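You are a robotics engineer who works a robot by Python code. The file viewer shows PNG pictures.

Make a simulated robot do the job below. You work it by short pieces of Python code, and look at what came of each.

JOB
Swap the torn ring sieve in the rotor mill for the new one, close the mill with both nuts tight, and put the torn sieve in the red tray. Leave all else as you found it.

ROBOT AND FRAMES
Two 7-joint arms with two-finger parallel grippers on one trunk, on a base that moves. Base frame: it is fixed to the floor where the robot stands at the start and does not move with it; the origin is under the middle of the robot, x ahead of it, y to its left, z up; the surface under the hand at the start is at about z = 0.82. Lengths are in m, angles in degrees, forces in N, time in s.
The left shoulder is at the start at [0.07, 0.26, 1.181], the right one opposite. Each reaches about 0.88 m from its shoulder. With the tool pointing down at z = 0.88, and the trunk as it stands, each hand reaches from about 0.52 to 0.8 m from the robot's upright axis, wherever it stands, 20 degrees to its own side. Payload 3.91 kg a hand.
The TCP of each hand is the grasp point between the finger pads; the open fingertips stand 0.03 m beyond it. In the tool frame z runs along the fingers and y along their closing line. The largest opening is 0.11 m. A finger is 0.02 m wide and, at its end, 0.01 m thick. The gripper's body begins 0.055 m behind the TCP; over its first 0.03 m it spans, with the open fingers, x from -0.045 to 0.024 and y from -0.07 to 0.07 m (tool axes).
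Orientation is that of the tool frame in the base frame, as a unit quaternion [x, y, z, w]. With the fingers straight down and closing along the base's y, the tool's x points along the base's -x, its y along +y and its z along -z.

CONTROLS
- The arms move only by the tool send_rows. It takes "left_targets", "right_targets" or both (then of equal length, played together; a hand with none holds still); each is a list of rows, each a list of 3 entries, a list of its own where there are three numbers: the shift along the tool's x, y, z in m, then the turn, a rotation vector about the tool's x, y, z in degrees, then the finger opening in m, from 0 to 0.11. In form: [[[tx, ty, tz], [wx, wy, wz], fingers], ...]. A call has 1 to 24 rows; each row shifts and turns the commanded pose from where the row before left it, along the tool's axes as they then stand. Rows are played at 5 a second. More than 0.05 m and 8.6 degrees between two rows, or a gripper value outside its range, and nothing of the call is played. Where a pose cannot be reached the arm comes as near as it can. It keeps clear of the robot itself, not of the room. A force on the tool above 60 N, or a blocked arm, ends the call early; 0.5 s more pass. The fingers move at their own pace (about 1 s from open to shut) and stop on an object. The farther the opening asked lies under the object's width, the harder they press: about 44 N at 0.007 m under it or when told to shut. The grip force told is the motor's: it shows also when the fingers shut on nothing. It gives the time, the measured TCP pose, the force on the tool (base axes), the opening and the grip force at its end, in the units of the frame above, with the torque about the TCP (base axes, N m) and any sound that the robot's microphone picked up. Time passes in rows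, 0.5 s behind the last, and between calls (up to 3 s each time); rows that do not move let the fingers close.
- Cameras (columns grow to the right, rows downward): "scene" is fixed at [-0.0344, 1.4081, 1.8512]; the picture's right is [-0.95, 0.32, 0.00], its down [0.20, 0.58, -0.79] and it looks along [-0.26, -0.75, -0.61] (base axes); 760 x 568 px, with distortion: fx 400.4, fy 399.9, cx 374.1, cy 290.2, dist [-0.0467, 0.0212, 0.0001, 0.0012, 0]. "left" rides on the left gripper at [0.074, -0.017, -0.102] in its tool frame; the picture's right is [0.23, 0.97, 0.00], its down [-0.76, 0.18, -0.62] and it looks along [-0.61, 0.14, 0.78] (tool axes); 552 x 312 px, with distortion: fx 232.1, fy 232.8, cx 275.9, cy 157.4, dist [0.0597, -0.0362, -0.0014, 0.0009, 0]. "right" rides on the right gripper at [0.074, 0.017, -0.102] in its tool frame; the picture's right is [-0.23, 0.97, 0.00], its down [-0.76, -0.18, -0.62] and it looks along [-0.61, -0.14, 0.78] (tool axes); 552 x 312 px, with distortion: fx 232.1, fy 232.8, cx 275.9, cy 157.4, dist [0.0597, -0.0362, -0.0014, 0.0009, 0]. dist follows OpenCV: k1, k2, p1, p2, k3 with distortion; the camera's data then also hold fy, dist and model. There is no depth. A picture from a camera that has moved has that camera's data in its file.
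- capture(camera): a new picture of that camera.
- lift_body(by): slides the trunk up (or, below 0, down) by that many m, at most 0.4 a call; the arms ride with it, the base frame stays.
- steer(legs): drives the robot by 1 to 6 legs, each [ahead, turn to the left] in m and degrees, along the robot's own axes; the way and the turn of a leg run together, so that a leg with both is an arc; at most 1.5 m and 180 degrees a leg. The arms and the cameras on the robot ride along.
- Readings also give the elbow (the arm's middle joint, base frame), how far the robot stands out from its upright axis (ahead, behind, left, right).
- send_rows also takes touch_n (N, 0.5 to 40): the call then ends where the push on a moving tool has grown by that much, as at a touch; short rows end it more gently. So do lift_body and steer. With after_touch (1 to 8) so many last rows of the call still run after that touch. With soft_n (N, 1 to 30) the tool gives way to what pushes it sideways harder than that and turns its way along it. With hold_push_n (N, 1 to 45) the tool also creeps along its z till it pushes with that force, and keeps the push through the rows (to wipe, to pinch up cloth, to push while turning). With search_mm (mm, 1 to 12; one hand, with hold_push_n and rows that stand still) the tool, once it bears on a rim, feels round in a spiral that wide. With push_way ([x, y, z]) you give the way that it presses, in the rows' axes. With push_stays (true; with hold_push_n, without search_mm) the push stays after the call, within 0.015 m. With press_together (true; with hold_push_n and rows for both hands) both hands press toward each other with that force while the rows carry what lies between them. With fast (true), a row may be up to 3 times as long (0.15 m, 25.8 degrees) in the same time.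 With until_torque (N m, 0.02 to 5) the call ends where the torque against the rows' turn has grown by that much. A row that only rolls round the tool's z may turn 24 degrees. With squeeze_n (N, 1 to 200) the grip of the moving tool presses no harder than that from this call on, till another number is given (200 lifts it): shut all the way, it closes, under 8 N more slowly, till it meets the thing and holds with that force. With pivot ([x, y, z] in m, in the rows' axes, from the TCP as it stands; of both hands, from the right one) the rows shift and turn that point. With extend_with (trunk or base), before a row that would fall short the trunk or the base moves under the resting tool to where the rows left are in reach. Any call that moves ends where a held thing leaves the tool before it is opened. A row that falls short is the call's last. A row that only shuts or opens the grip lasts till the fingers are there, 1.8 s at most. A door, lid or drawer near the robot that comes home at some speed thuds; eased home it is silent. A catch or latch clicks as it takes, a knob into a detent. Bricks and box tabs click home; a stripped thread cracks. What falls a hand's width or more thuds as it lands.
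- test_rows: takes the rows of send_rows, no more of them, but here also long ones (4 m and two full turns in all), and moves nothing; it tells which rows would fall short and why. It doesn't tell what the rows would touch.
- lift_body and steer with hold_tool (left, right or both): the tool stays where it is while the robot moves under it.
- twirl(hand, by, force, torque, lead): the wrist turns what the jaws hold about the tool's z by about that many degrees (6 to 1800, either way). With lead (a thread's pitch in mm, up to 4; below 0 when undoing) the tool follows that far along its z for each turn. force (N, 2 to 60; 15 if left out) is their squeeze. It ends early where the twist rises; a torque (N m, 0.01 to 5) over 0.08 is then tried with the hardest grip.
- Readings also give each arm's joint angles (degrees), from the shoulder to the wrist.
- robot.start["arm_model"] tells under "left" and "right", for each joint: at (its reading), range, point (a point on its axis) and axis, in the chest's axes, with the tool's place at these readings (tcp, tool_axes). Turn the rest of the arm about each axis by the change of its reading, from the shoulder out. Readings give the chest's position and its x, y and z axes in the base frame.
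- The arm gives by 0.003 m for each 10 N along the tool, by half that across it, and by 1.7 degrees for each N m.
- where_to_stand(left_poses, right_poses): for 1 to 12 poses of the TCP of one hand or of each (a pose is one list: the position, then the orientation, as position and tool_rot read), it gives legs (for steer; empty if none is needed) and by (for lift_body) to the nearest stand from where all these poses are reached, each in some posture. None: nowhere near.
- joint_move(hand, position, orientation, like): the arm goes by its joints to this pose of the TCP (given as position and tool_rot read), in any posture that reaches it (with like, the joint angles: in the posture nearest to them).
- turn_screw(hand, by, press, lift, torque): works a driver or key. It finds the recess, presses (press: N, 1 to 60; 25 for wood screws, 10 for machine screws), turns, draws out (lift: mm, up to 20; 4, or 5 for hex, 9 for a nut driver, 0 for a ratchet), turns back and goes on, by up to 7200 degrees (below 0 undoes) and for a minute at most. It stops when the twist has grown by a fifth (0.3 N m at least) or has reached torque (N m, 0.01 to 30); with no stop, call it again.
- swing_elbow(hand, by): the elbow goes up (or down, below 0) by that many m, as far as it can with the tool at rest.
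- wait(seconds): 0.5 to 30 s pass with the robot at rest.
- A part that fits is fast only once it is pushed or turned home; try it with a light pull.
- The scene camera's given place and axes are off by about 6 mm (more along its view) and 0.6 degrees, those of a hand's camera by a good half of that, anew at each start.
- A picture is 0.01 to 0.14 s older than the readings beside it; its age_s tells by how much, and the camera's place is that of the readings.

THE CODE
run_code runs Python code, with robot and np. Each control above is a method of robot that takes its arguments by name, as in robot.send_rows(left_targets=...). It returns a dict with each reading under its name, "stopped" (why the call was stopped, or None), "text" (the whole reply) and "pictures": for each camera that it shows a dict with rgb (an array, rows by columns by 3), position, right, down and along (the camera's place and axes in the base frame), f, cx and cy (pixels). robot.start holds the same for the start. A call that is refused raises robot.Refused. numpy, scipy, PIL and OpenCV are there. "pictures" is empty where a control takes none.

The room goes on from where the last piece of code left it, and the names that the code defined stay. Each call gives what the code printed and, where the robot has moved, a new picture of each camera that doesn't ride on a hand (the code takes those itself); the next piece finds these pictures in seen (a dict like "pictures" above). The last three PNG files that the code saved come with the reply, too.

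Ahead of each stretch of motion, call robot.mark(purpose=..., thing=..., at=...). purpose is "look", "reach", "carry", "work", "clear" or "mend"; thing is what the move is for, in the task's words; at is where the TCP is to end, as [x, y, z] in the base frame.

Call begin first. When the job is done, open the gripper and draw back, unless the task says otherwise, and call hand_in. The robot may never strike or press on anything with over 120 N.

Request:
begin()

```text
The code runs in /workdir/runs/start0.
t: 0.0
left_position: [0.4519, -0.0617, 1.1534]
left_tool_rot: [0.0, 1.0, 0.0, 0.0]
left_ft_force: [0.1, 0.1, -0.4]
left_wrist_torque: [0.02, -0.05, -0.03]
left_width: 0.1099
left_gripper_force: 0.0
left_joint angles: [145.0, -12.1, -123.7, 89.4, -40.2, 53.7, -160.2]
left_elbow: [0.2906, 0.156, 1.4685]
right_position: [0.3934, -0.4139, 1.1211]
right_tool_rot: [-0.001, 1.0, 0.0, 0.0]
right_ft_force: [-0.9, 1.0, 0.0]
right_wrist_torque: [0.04, 0.0, -0.01]
right_width: 0.1101
right_gripper_force: 0.1
right_joint angles: [-15.0, 135.8, 21.4, 123.4, -62.4, 35.5, 147.5]
right_elbow: [0.1718, -0.5147, 1.4444]
trunk travel left (down, up): [-0.691, 0.249]
robot x, y, heading: [-0.0023, 0.0002, -0.2]
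stands out: [0.504, 0.284, 0.327, 0.599]
chest position: [0.0002, -0.0001, 1.1815]
chest axes: [[1.0, 0.0, -0.0001], [0.0, 1.0, 0.0002], [0.0001, -0.0002, 1.0]]
at 0 s; pictures: scene
```

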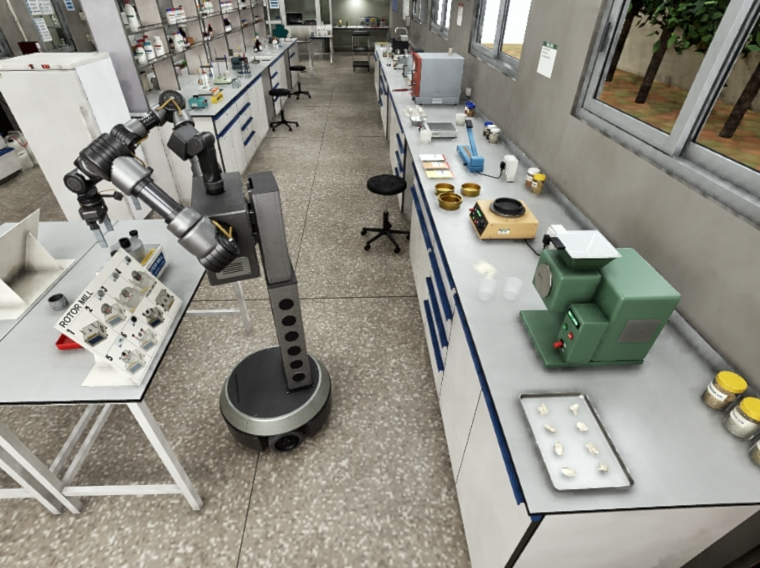

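```python
from PIL import Image
import numpy as np, cv2
print(robot.start.keys())
print(robot.start['arm_model'])
def save(p,name,scale=2,crop=None):
    im=Image.fromarray(p['rgb'])
    if crop: im=im.crop(crop)
    im=im.resize((int(im.width*scale),int(im.height*scale)),Image.LANCZOS)
    im.save(name)
P={}
for c in ['left','right','scene']:
    r=robot.capture(camera=c)
    P[c]=r['pictures'][c]
    print({k:v for k,v in P[c].items() if k!='rgb'})
save(P['left'],'l.png');save(P['right'],'r.png');save(P['scene'],'s.png',4,(0,180,250,420))
```

```text
dict_keys(['stopped', 'text', 't', 'left_position', 'left_tool_rot', 'left_ft_force', 'left_wrist_torque', 'left_width', 'left_gripper_force', 'left_joint angles', 'left_elbow', 'right_position', 'right_tool_rot', 'right_ft_force', 'right_wrist_torque', 'right_width', 'right_gripper_force', 'right_joint angles', 'right_elbow', 'trunk travel left (down, up)', 'robot x, y, heading', 'stands out', 'chest position', 'chest axes', 'pictures', 'arm_model'])
{'left': {'at': [144.96, -12.07, -123.67, 89.41, -40.24, 53.66, -160.2], 'range': [[-66.0, 170.0], [-23.0, 147.0], [-147.0, 147.0], [2.0, 144.0], [-84.0, 84.0], [-115.0, 115.0], [-172.0, 172.0]], 'point': [[0.0698, 0.1881, 0.0], [0.0698, 0.2604, 0.0], [0.1336, 0.2367, 0.0909], [0.2932, 0.1562, 0.2888], [0.3941, -0.0394, 0.2088], [0.4528, -0.0606, 0.1628], [0.4528, -0.0606, 0.1078]], 'axis': [[0.0, -1.0, 0.0002], [-0.8188, 0.0001, 0.5741], [-0.5614, 0.2088, -0.8008], [0.748, 0.5421, -0.383], [-0.5577, 0.2005, -0.8055], [0.3385, 0.941, -0.0002], [0.0001, 0.0002, 1.0]], 'slides': [False, False, False, False, False, False, False], 'tcp': [0.4528, -0.0606, -0.0272], 'tool_axes': [[-1.0, -0.0002, 0.0001], [-0.0002, 1.0, -0.0002], [-0.0001, -0.0002, -1.0]]}, 'right': {'at': [-15.04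, 135.82, 21.42, 123.37, -62.36, 35.5, 147.49], 'range': [[-66.0, 170.0], [-23.0, 147.0], [-147.0, 147.0], [2.0, 144.0], [-84.0, 84.0], [-115.0, 115.0], [-172.0, 172.0]], 'point': [[0.0698, -0.1875, 0.0001], [0.0698, -0.2599, 0.0001], [0.091, -0.339, 0.0788], [0.1702, -0.5154, 0.2624], [0.3547, -0.3893, 0.1928], [0.3927, -0.4135, 0.1297], [0.3927, -0.4135, 0.0747]], 'axis': [[0.0, -1.0, 0.0002], [-0.9658, 0.0001, 0.2594], [0.186, -0.6968, 0.6927], [-0.1845, 0.6678, 0.7212], [0.6862, -0.4378, 0.5809], [0.5378, 0.8431, 0.0002], [0.0004, 0.0, -1.0]], 'slides': [False, False, False, False, False, False, False], 'tcp': [0.3928, -0.4135, -0.0603], 'tool_axes': [[-1.0, 0.0003, -0.0004], [0.0003, 1.0, 0.0], [0.0004, 0.0, -1.0]]}}
{'position': array([ 0.379 , -0.0777,  1.256 ]), 'right': array([-2.274e-01,  9.738e-01,  6.000e-04]), 'down': array([0.7617, 0.1775, 0.6232]), 'along': array([ 0.6068,  0.1422, -0.782 ]), 'f': 232.1, 'cx': 275.9, 'cy': 157.4, 'fy': 232.8, 'dist': array([ 0.0597, -0.0362, -0.0014,  0.0009,  0.    ]), 'model': 'radial', 'age_s': 0.028}
{'position': array([ 0.3195, -0.3956,  1.2233]), 'right': array([0.2275, 0.9738, 0.    ]), 'down': array([ 0.7616, -0.178 ,  0.6232]), 'along': array([ 0.6068, -0.1418, -0.7821]), 'f': 232.1, 'cx': 275.9, 'cy': 157.4, 'fy': 232.8, 'dist': array([ 0.0597, -0.0362, -0.0014,  0.0009,  0.    ]), 'model': 'radial', 'age_s': 0.031}
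{'position': array([-0.0344,  1.4081,  1.8512]), 'right': array([-0.9463,  0.3233,  0.    ]), 'down': array([ 0.1975,  0.578 , -0.7918]), 'along': array([-0.256 , -0.7493, -0.6108]), 'f': 400.4, 'cx': 374.1, 'cy': 290.2, 'fy': 399.9, 'dist': array([-0.0467,  0.0212,  0.0001,  0.0012,  0.    ]), 'model': 'radial', 'age_s': 0.039}
at 0 s; pictures: l.png, r.png, s.png
```

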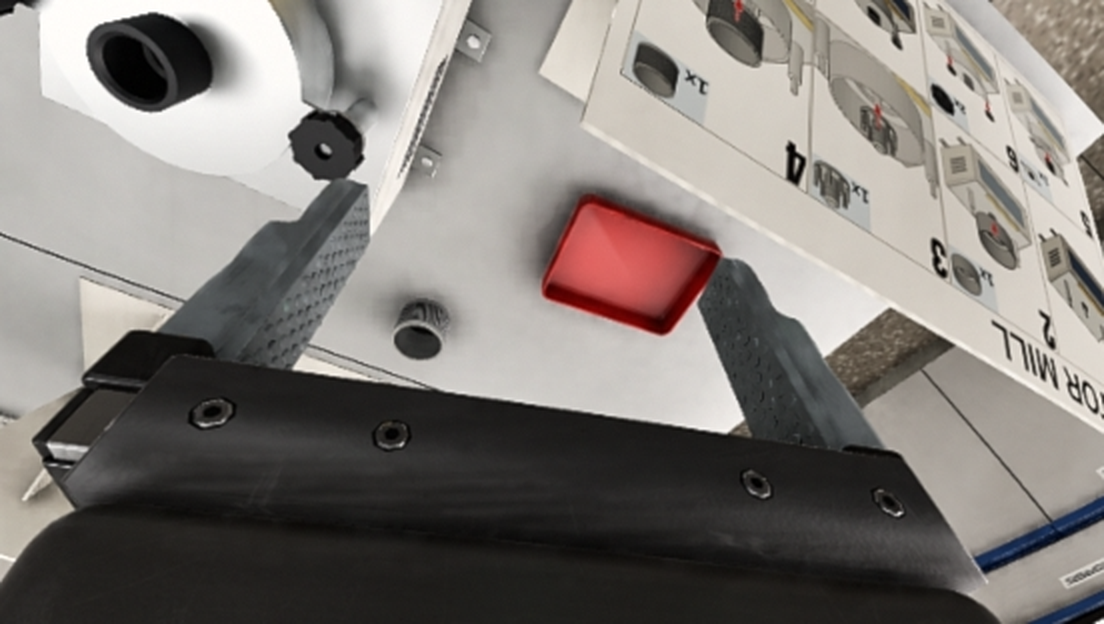

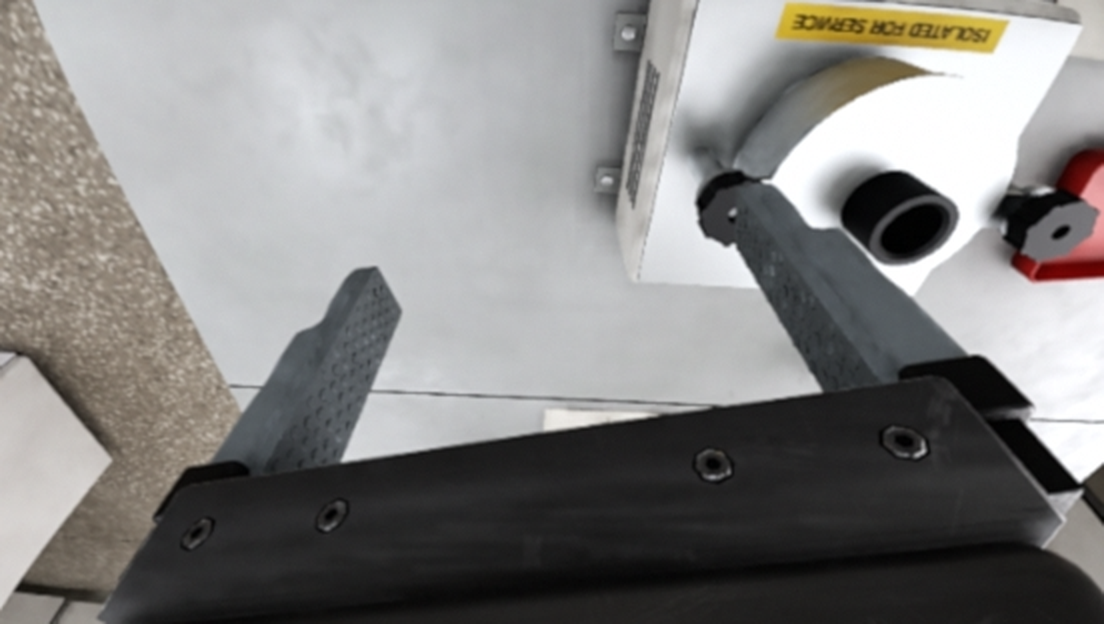

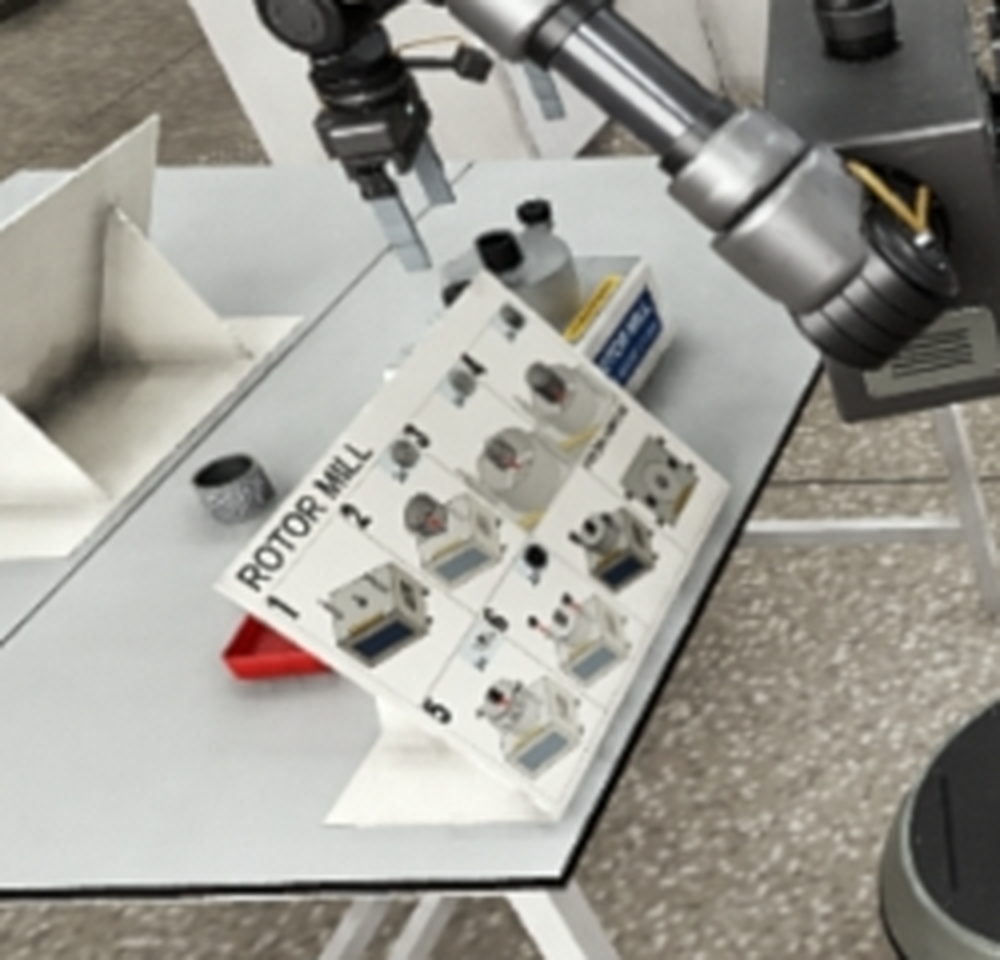

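```python
from scipy.spatial.transform import Rotation as R
def K(p): return np.array([[p['f'],0,p['cx']],[0,p['fy'],p['cy']],[0,0,1.]])
def Rc(p): return np.array([p['right'],p['down'],p['along']])
def ray(p,u,v):
    n=cv2.undistortPoints(np.array([[[u,v]]],float),K(p),np.array(p['dist'],float))[0,0]
    d=Rc(p).T@np.array([n[0],n[1],1]); return d/np.linalg.norm(d)
def hit(p,u,v,z):
    d=ray(p,u,v); o=np.array(p['position']); return o+d*(z-o[2])/d[2]
def proj(p,X):
    X=np.atleast_2d(np.array(X,float)); c=(X-p['position'])@Rc(p).T
    uv,_=cv2.projectPoints(c,np.zeros(3),np.zeros(3),K(p),np.array(p['dist'],float)); return uv[:,0]
def tri(obs):
    A=np.zeros((3,3));b=np.zeros(3)
    for p,u,v in obs:
        d=ray(p,u,v);M=np.eye(3)-np.outer(d,d);A+=M;b+=M@p['position']
    X=np.linalg.solve(A,b)
    return X,[np.round(proj(p,X)[0]-[u,v],1) for p,u,v in obs]
np.set_printoptions(precision=4,suppress=True)
P0=dict(P)
print('nut L',tri([(P['left'],162,74.5),(P['right'],530,116)]))
print('funnel',tri([(P['left'],66,32),(P['right'],456,115),(P['scene'],124,241)]))
print('nut R',tri([(P['right'],366,106.5),(P['scene'],133.5,231.5)]))
print('sieve',tri([(P['left'],208.5,170),(P['scene'],57,298.5)]))
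for u,v in [(292,97),(360,125),(332,167),(271,146)]: print(hit(P['left'],u,v,0.84))
Image.fromarray(P['left']['rgb']).rotate(180).resize((1656,936),Image.LANCZOS).save('l.png')
Image.fromarray(P['right']['rgb']).rotate(180).resize((1656,936),Image.LANCZOS).save('r.png')
# rectify the card
src=np.float32([[54,326],[121,247],[182,301],[139,385]])
dst=np.float32([[0,0],[1200,0],[1200,800],[0,800]])
H=cv2.getPerspectiveTransform(src,dst)
Image.fromarray(cv2.warpPerspective(P['scene']['rgb'],H,(1200,800),flags=cv2.INTER_CUBIC)).save('s.png')
```

```text
nut L (array([ 0.4902, -0.1736,  1.0109]), [array([-0.3,  0.7]), array([ 0.2, -0.8])])
funnel (array([ 0.4729, -0.2507,  1.0204]), [array([1.8, 8.5]), array([1. , 5.7]), array([3.5, 0.5])])
nut R (array([ 0.4509, -0.333 ,  1.0162]), [array([ 1.5, 10.3]), array([2.6, 0.7])])
sieve (array([ 0.7624, -0.1469,  0.8678]), [array([-1.1,  4.2]), array([2.7, 1. ])])
[ 0.5531 -0.0055  0.84  ]
[0.5805 0.1464 0.84  ]
[0.6999 0.1335 0.84  ]
[ 0.673  -0.0199  0.84  ]
at 0 s; pictures: l.png, r.png, s.png
```

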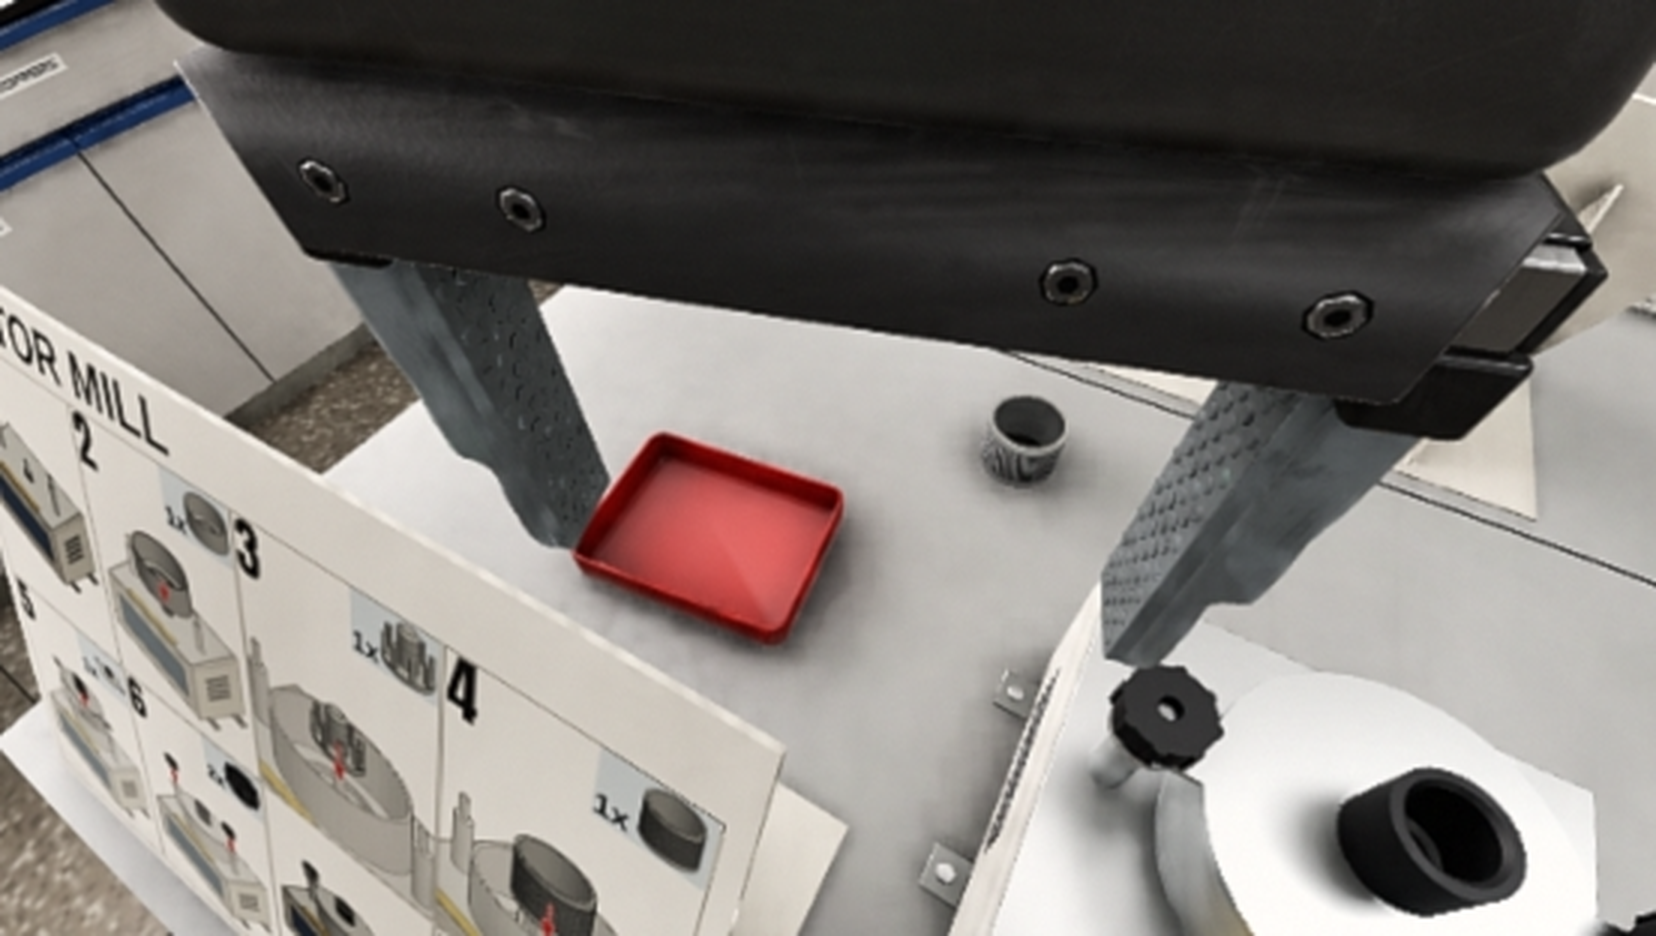

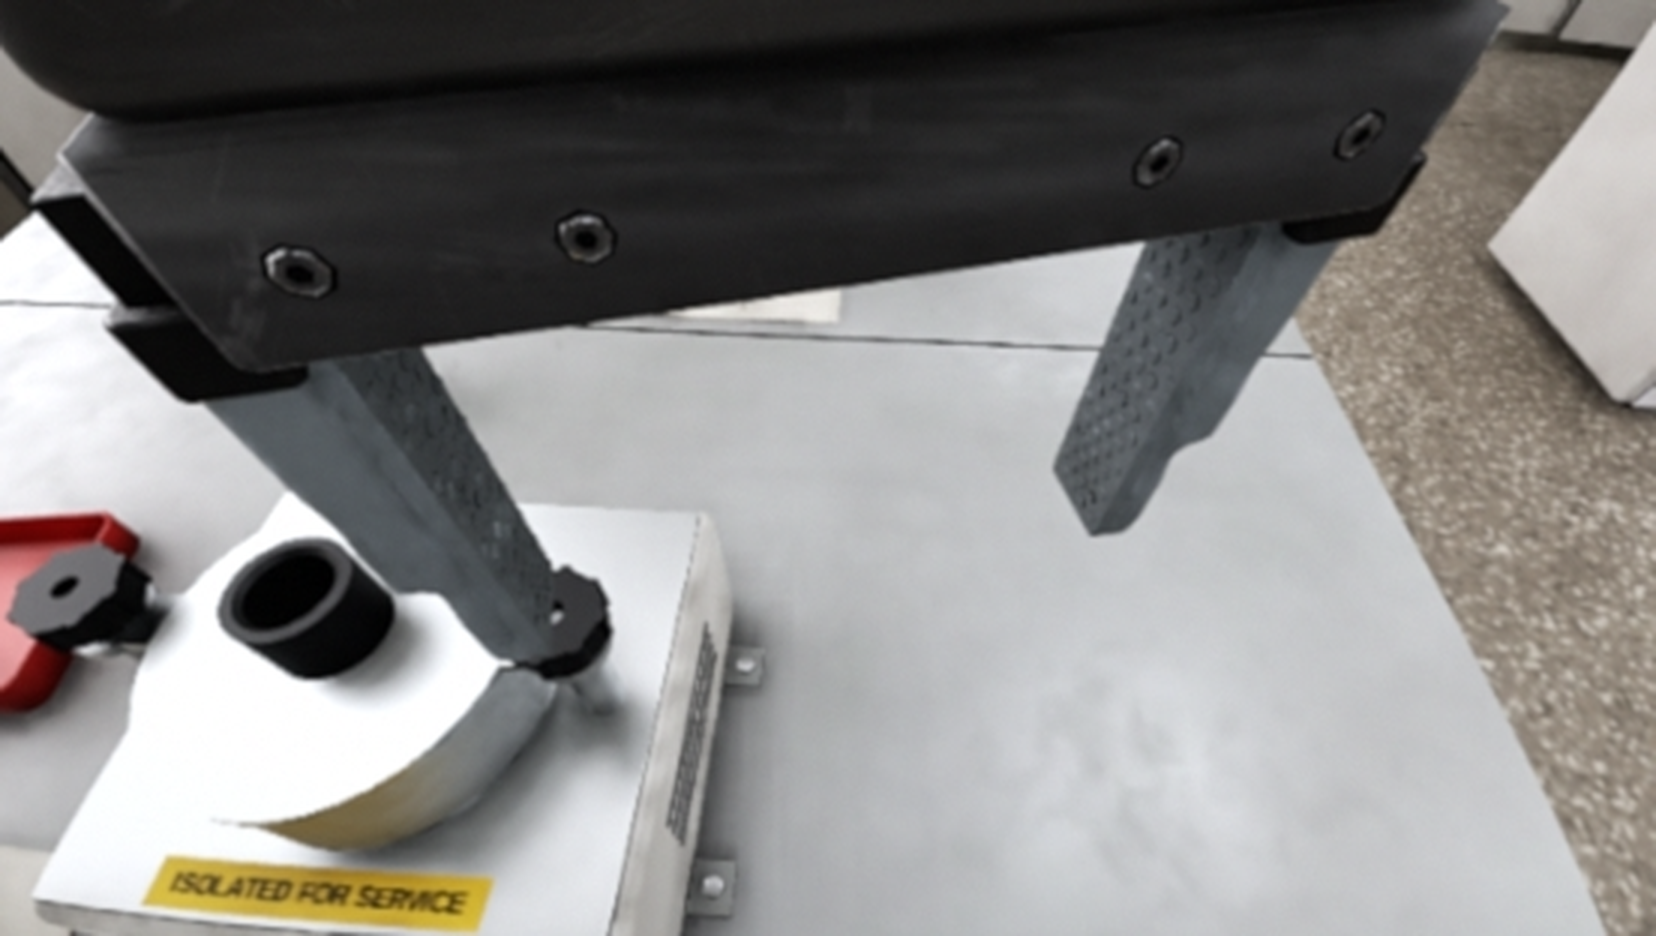

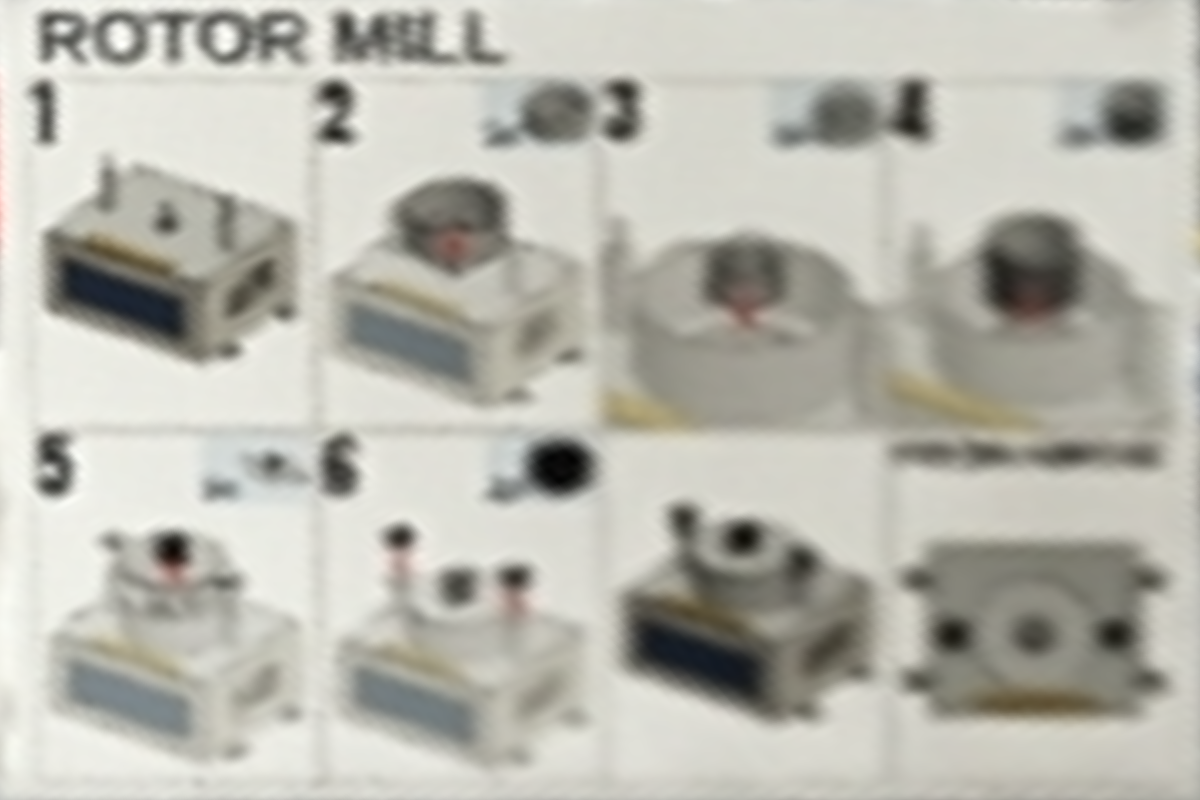

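```python
c,e=tri([(P['left'],291.5,62),(P['scene'],120.5,247)]);print('card top right',c,e)
print('card top left',hit(P['scene'],54,326,c[2]))
print('card bot left',hit(P['scene'],139,385,0.82),'bot right',hit(P['scene'],182,301,0.82))
print('foot',hit(P['left'],269.5,36,0.82),hit(P['scene'],82,386,0.82))
print('table corner',hit(P['scene'],141,400,0.82),hit(P['scene'],205,270,0.82),hit(P['scene'],117,220,0.82))
print('table right edge',hit(P['right'],114,192,0.82),hit(P['right'],18,0,0.82))
print('far card foot',hit(P['right'],272,204,0.82),hit(P['left'],40,139,0.82),hit(P['scene'],76,259,0.82))
print('feet',[hit(P['right'],u,v,0.823) for u,v in [(314,17),(303,90)]],[hit(P['left'],u,v,0.823) for u,v in [(236.5,21),(213.5,81)]])
print('sieve top',[hit(P['left'],208.5,171,z) for z in (0.85,0.86,0.87)])
print('sieve top scene',[hit(P['scene'],56.7,298,z) for z in (0.85,0.86,0.87)])
# rectify card from the left camera
A=hit(P['scene'],54,326,c[2]);B=c;D=hit(P['scene'],139,385,0.82)
W,Hh=1500,1000
uu,vv=np.meshgrid(np.linspace(0,1.05,W),np.linspace(0,1,Hh))
X=A+uu[...,None]*(B-A)+vv[...,None]*(D-A)
uv=proj(P['left'],X.reshape(-1,3)).reshape(Hh,W,2).astype(np.float32)
Image.fromarray(cv2.remap(P['left']['rgb'],uv[...,0],uv[...,1],cv2.INTER_CUBIC)).save('l.png')
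save(P['left'],'r.png',12,(180,135,240,195))
save(P['scene'],'s.png',12,(30,275,90,325))
```

```text
card top right [ 0.4323 -0.0552  1.099 ] [array([-1.2, 16.5]), array([ 3.2, -0. ])]
card top left [0.5577 0.3499 1.099 ]
card bot left [0.4253 0.375  0.82  ] bot right [ 0.3059 -0.0439  0.82  ]
foot [ 0.4668 -0.0681  0.82  ] [0.6054 0.32   0.82  ]
table corner [0.4123 0.442  0.82  ] [ 0.214  -0.2489  0.82  ] [ 0.6874 -0.9316  0.82  ]
table right edge [ 0.6479 -0.8831  0.82  ] [ 0.2652 -0.7672  0.82  ]
far card foot [ 0.7827 -0.5144  0.82  ] [ 0.7863 -0.5193  0.82  ] [ 0.8116 -0.5537  0.82  ]
feet [array([ 0.3867, -0.3539,  0.823 ]), array([ 0.492 , -0.3863,  0.823 ])] [array([ 0.4575, -0.1242,  0.823 ]), array([ 0.5637, -0.1546,  0.823 ])]
sieve top [array([ 0.7693, -0.148 ,  0.85  ]), array([ 0.7597, -0.1463,  0.86  ]), array([ 0.7501, -0.1445,  0.87  ])]
sieve top scene [array([ 0.7916, -0.1907,  0.85  ]), array([ 0.7834, -0.1747,  0.86  ]), array([ 0.7751, -0.1587,  0.87  ])]
at 0 s; pictures: l.png, r.png, s.png
```

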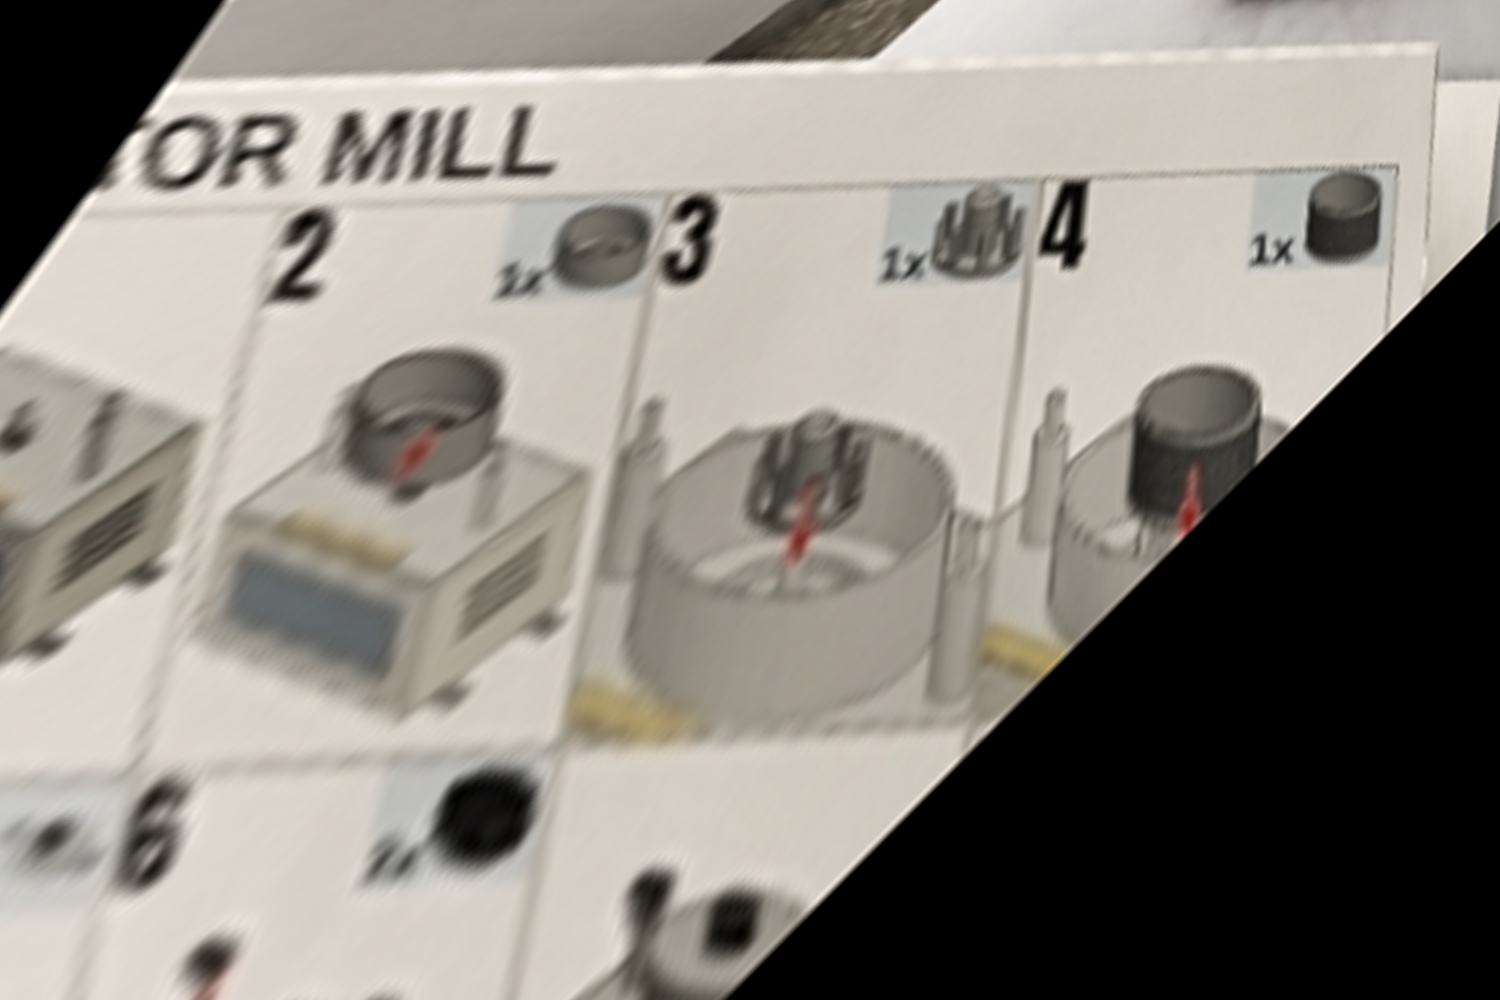

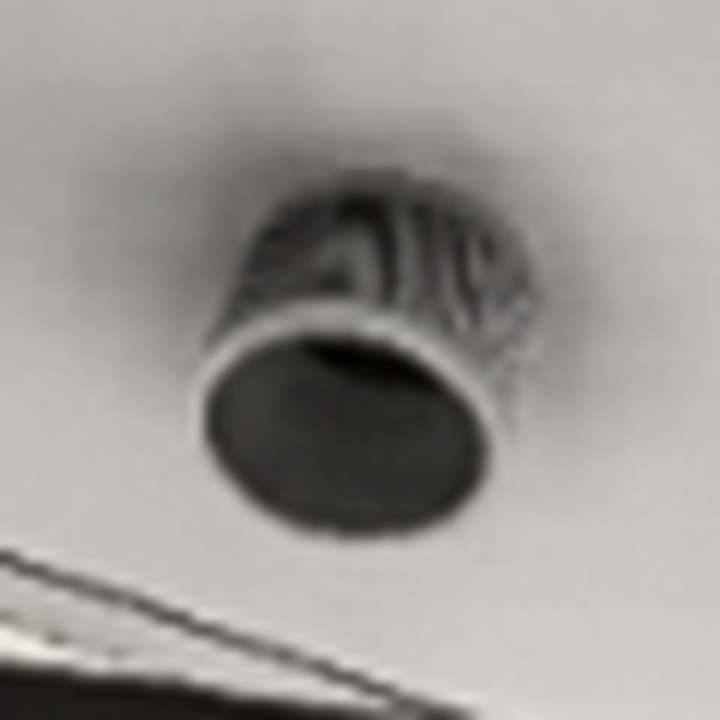

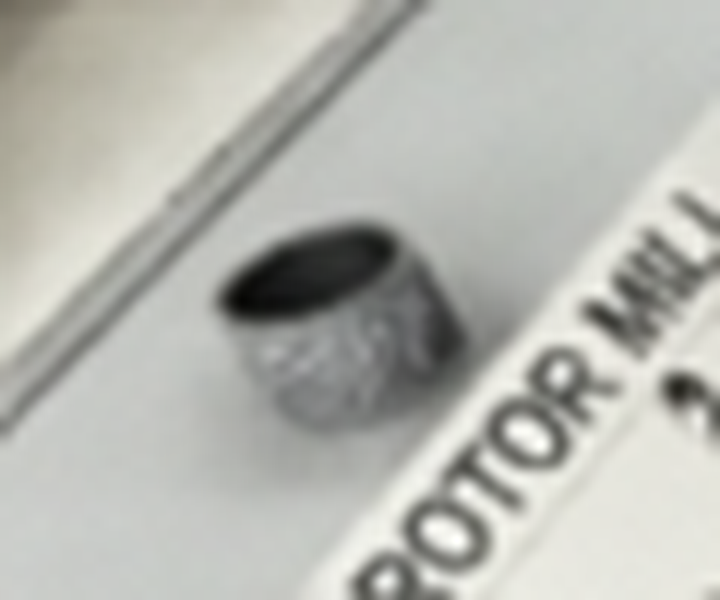

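```python
from scipy.optimize import least_squares
AM=robot.start['arm_model']
def fk(h,q):
    m=AM[h]; T=np.eye(4); pts=[]
    for i in range(7):
        p=np.array(m['point'][i]);a=np.array(m['axis'][i]);a=a/np.linalg.norm(a)
        pts.append(T[:3,:3]@p+T[:3,3])
        th=np.radians(q[i]-m['at'][i]); Kx=np.array([[0,-a[2],a[1]],[a[2],0,-a[0]],[-a[1],a[0],0]])
        Rm=np.eye(3)+np.sin(th)*Kx+(1-np.cos(th))*Kx@Kx
        M=np.eye(4);M[:3,:3]=Rm;M[:3,3]=p-Rm@p;T=T@M
    return T[:3,:3]@m['tcp']+T[:3,3], T[:3,:3]@np.array(m['tool_axes']).T, np.array(pts)
for h in ('left','right'):
    print(h,fk(h,[0]*7))
def down(yaw): return R.from_euler('z',yaw,degrees=True)*R.from_quat([0,1,0,0])
def pose(p,yaw): return list(map(float,p))+list(map(float,down(yaw).as_quat()))
Lp=[pose([0.49,-0.174,1.02],-16),pose([0.47,-0.253,0.97],-16),pose([0.47,-0.253,1.08],-16),pose([0.626,0.064,0.865],-16),pose([0.755,-0.146,0.86],-16)]
Rp=[pose([0.447,-0.333,1.02],-16),pose([0.47,-0.253,1.02],-16),pose([0.45,-0.5,0.86],-16),pose([0.42,-0.52,1.08],-16)]
print(robot.where_to_stand(left_poses=Lp,right_poses=Rp)['text'])
print(robot.where_to_stand(right_poses=Rp+Lp)['text'])
def hity(p,u,v,y):
    d=ray(p,u,v); o=np.array(p['position']); return o+d*(y-o[1])/d[1]
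for uv in [(210,285),(259,276),(246,210),(192,215),(268,287),(297,283)]: print(uv,hity(P['scene'],*uv,0.12),hity(P['scene'],*uv,0.16))
save(P['scene'],'s.png',3,(0,80,380,540))
```

```text
left (array([ 0.0698,  0.2605, -0.8781]), array([[-1.    ,  0.0001,  0.0001],
       [ 0.0001,  1.    ,  0.    ],
       [-0.0001,  0.    , -1.    ]]), array([[ 0.0698,  0.1881,  0.    ],
       [ 0.0698,  0.2604, -0.    ],
       [ 0.0698,  0.2604, -0.1136],
       [ 0.1007,  0.2605, -0.3785],
       [ 0.0697,  0.2604, -0.6106],
       [ 0.0698,  0.2604, -0.6881],
       [ 0.0698,  0.2604, -0.7431]]))
right (array([ 0.0701, -0.2601, -0.8778]), array([[-1.    ,  0.0001,  0.0001],
       [ 0.0001,  1.    , -0.0002],
       [-0.0001, -0.0002, -1.    ]]), array([[ 0.0698, -0.1875,  0.0001],
       [ 0.0698, -0.2599,  0.0001],
       [ 0.0699, -0.26  , -0.1135],
       [ 0.1009, -0.26  , -0.3783],
       [ 0.07  , -0.2601, -0.6103],
       [ 0.07  , -0.2601, -0.6878],
       [ 0.07  , -0.2601, -0.7428]]))
legs: None
by: None
legs: [[0.0, -90.0], [-0.15, 0.0], [0.0, 105.0]]
by: 0.0
(210, 285) [0.1575 0.12   0.9828] [0.1516 0.16   1.0098]
(259, 276) [-0.019  0.12   0.982] [-0.0195  0.16    1.009 ]
(246, 210) [-0.0222  0.12    1.2527] [-0.0226  0.16    1.2713]
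(192, 215) [0.1471 0.12   1.2632] [0.1415 0.16   1.2815]
(268, 287) [-0.0433  0.12    0.9243] [-0.043   0.16    0.9531]
(297, 283) [-0.1549  0.12    0.9166] [-0.1511  0.16    0.9456]
at 0 s; pictures: scene, s.png
```

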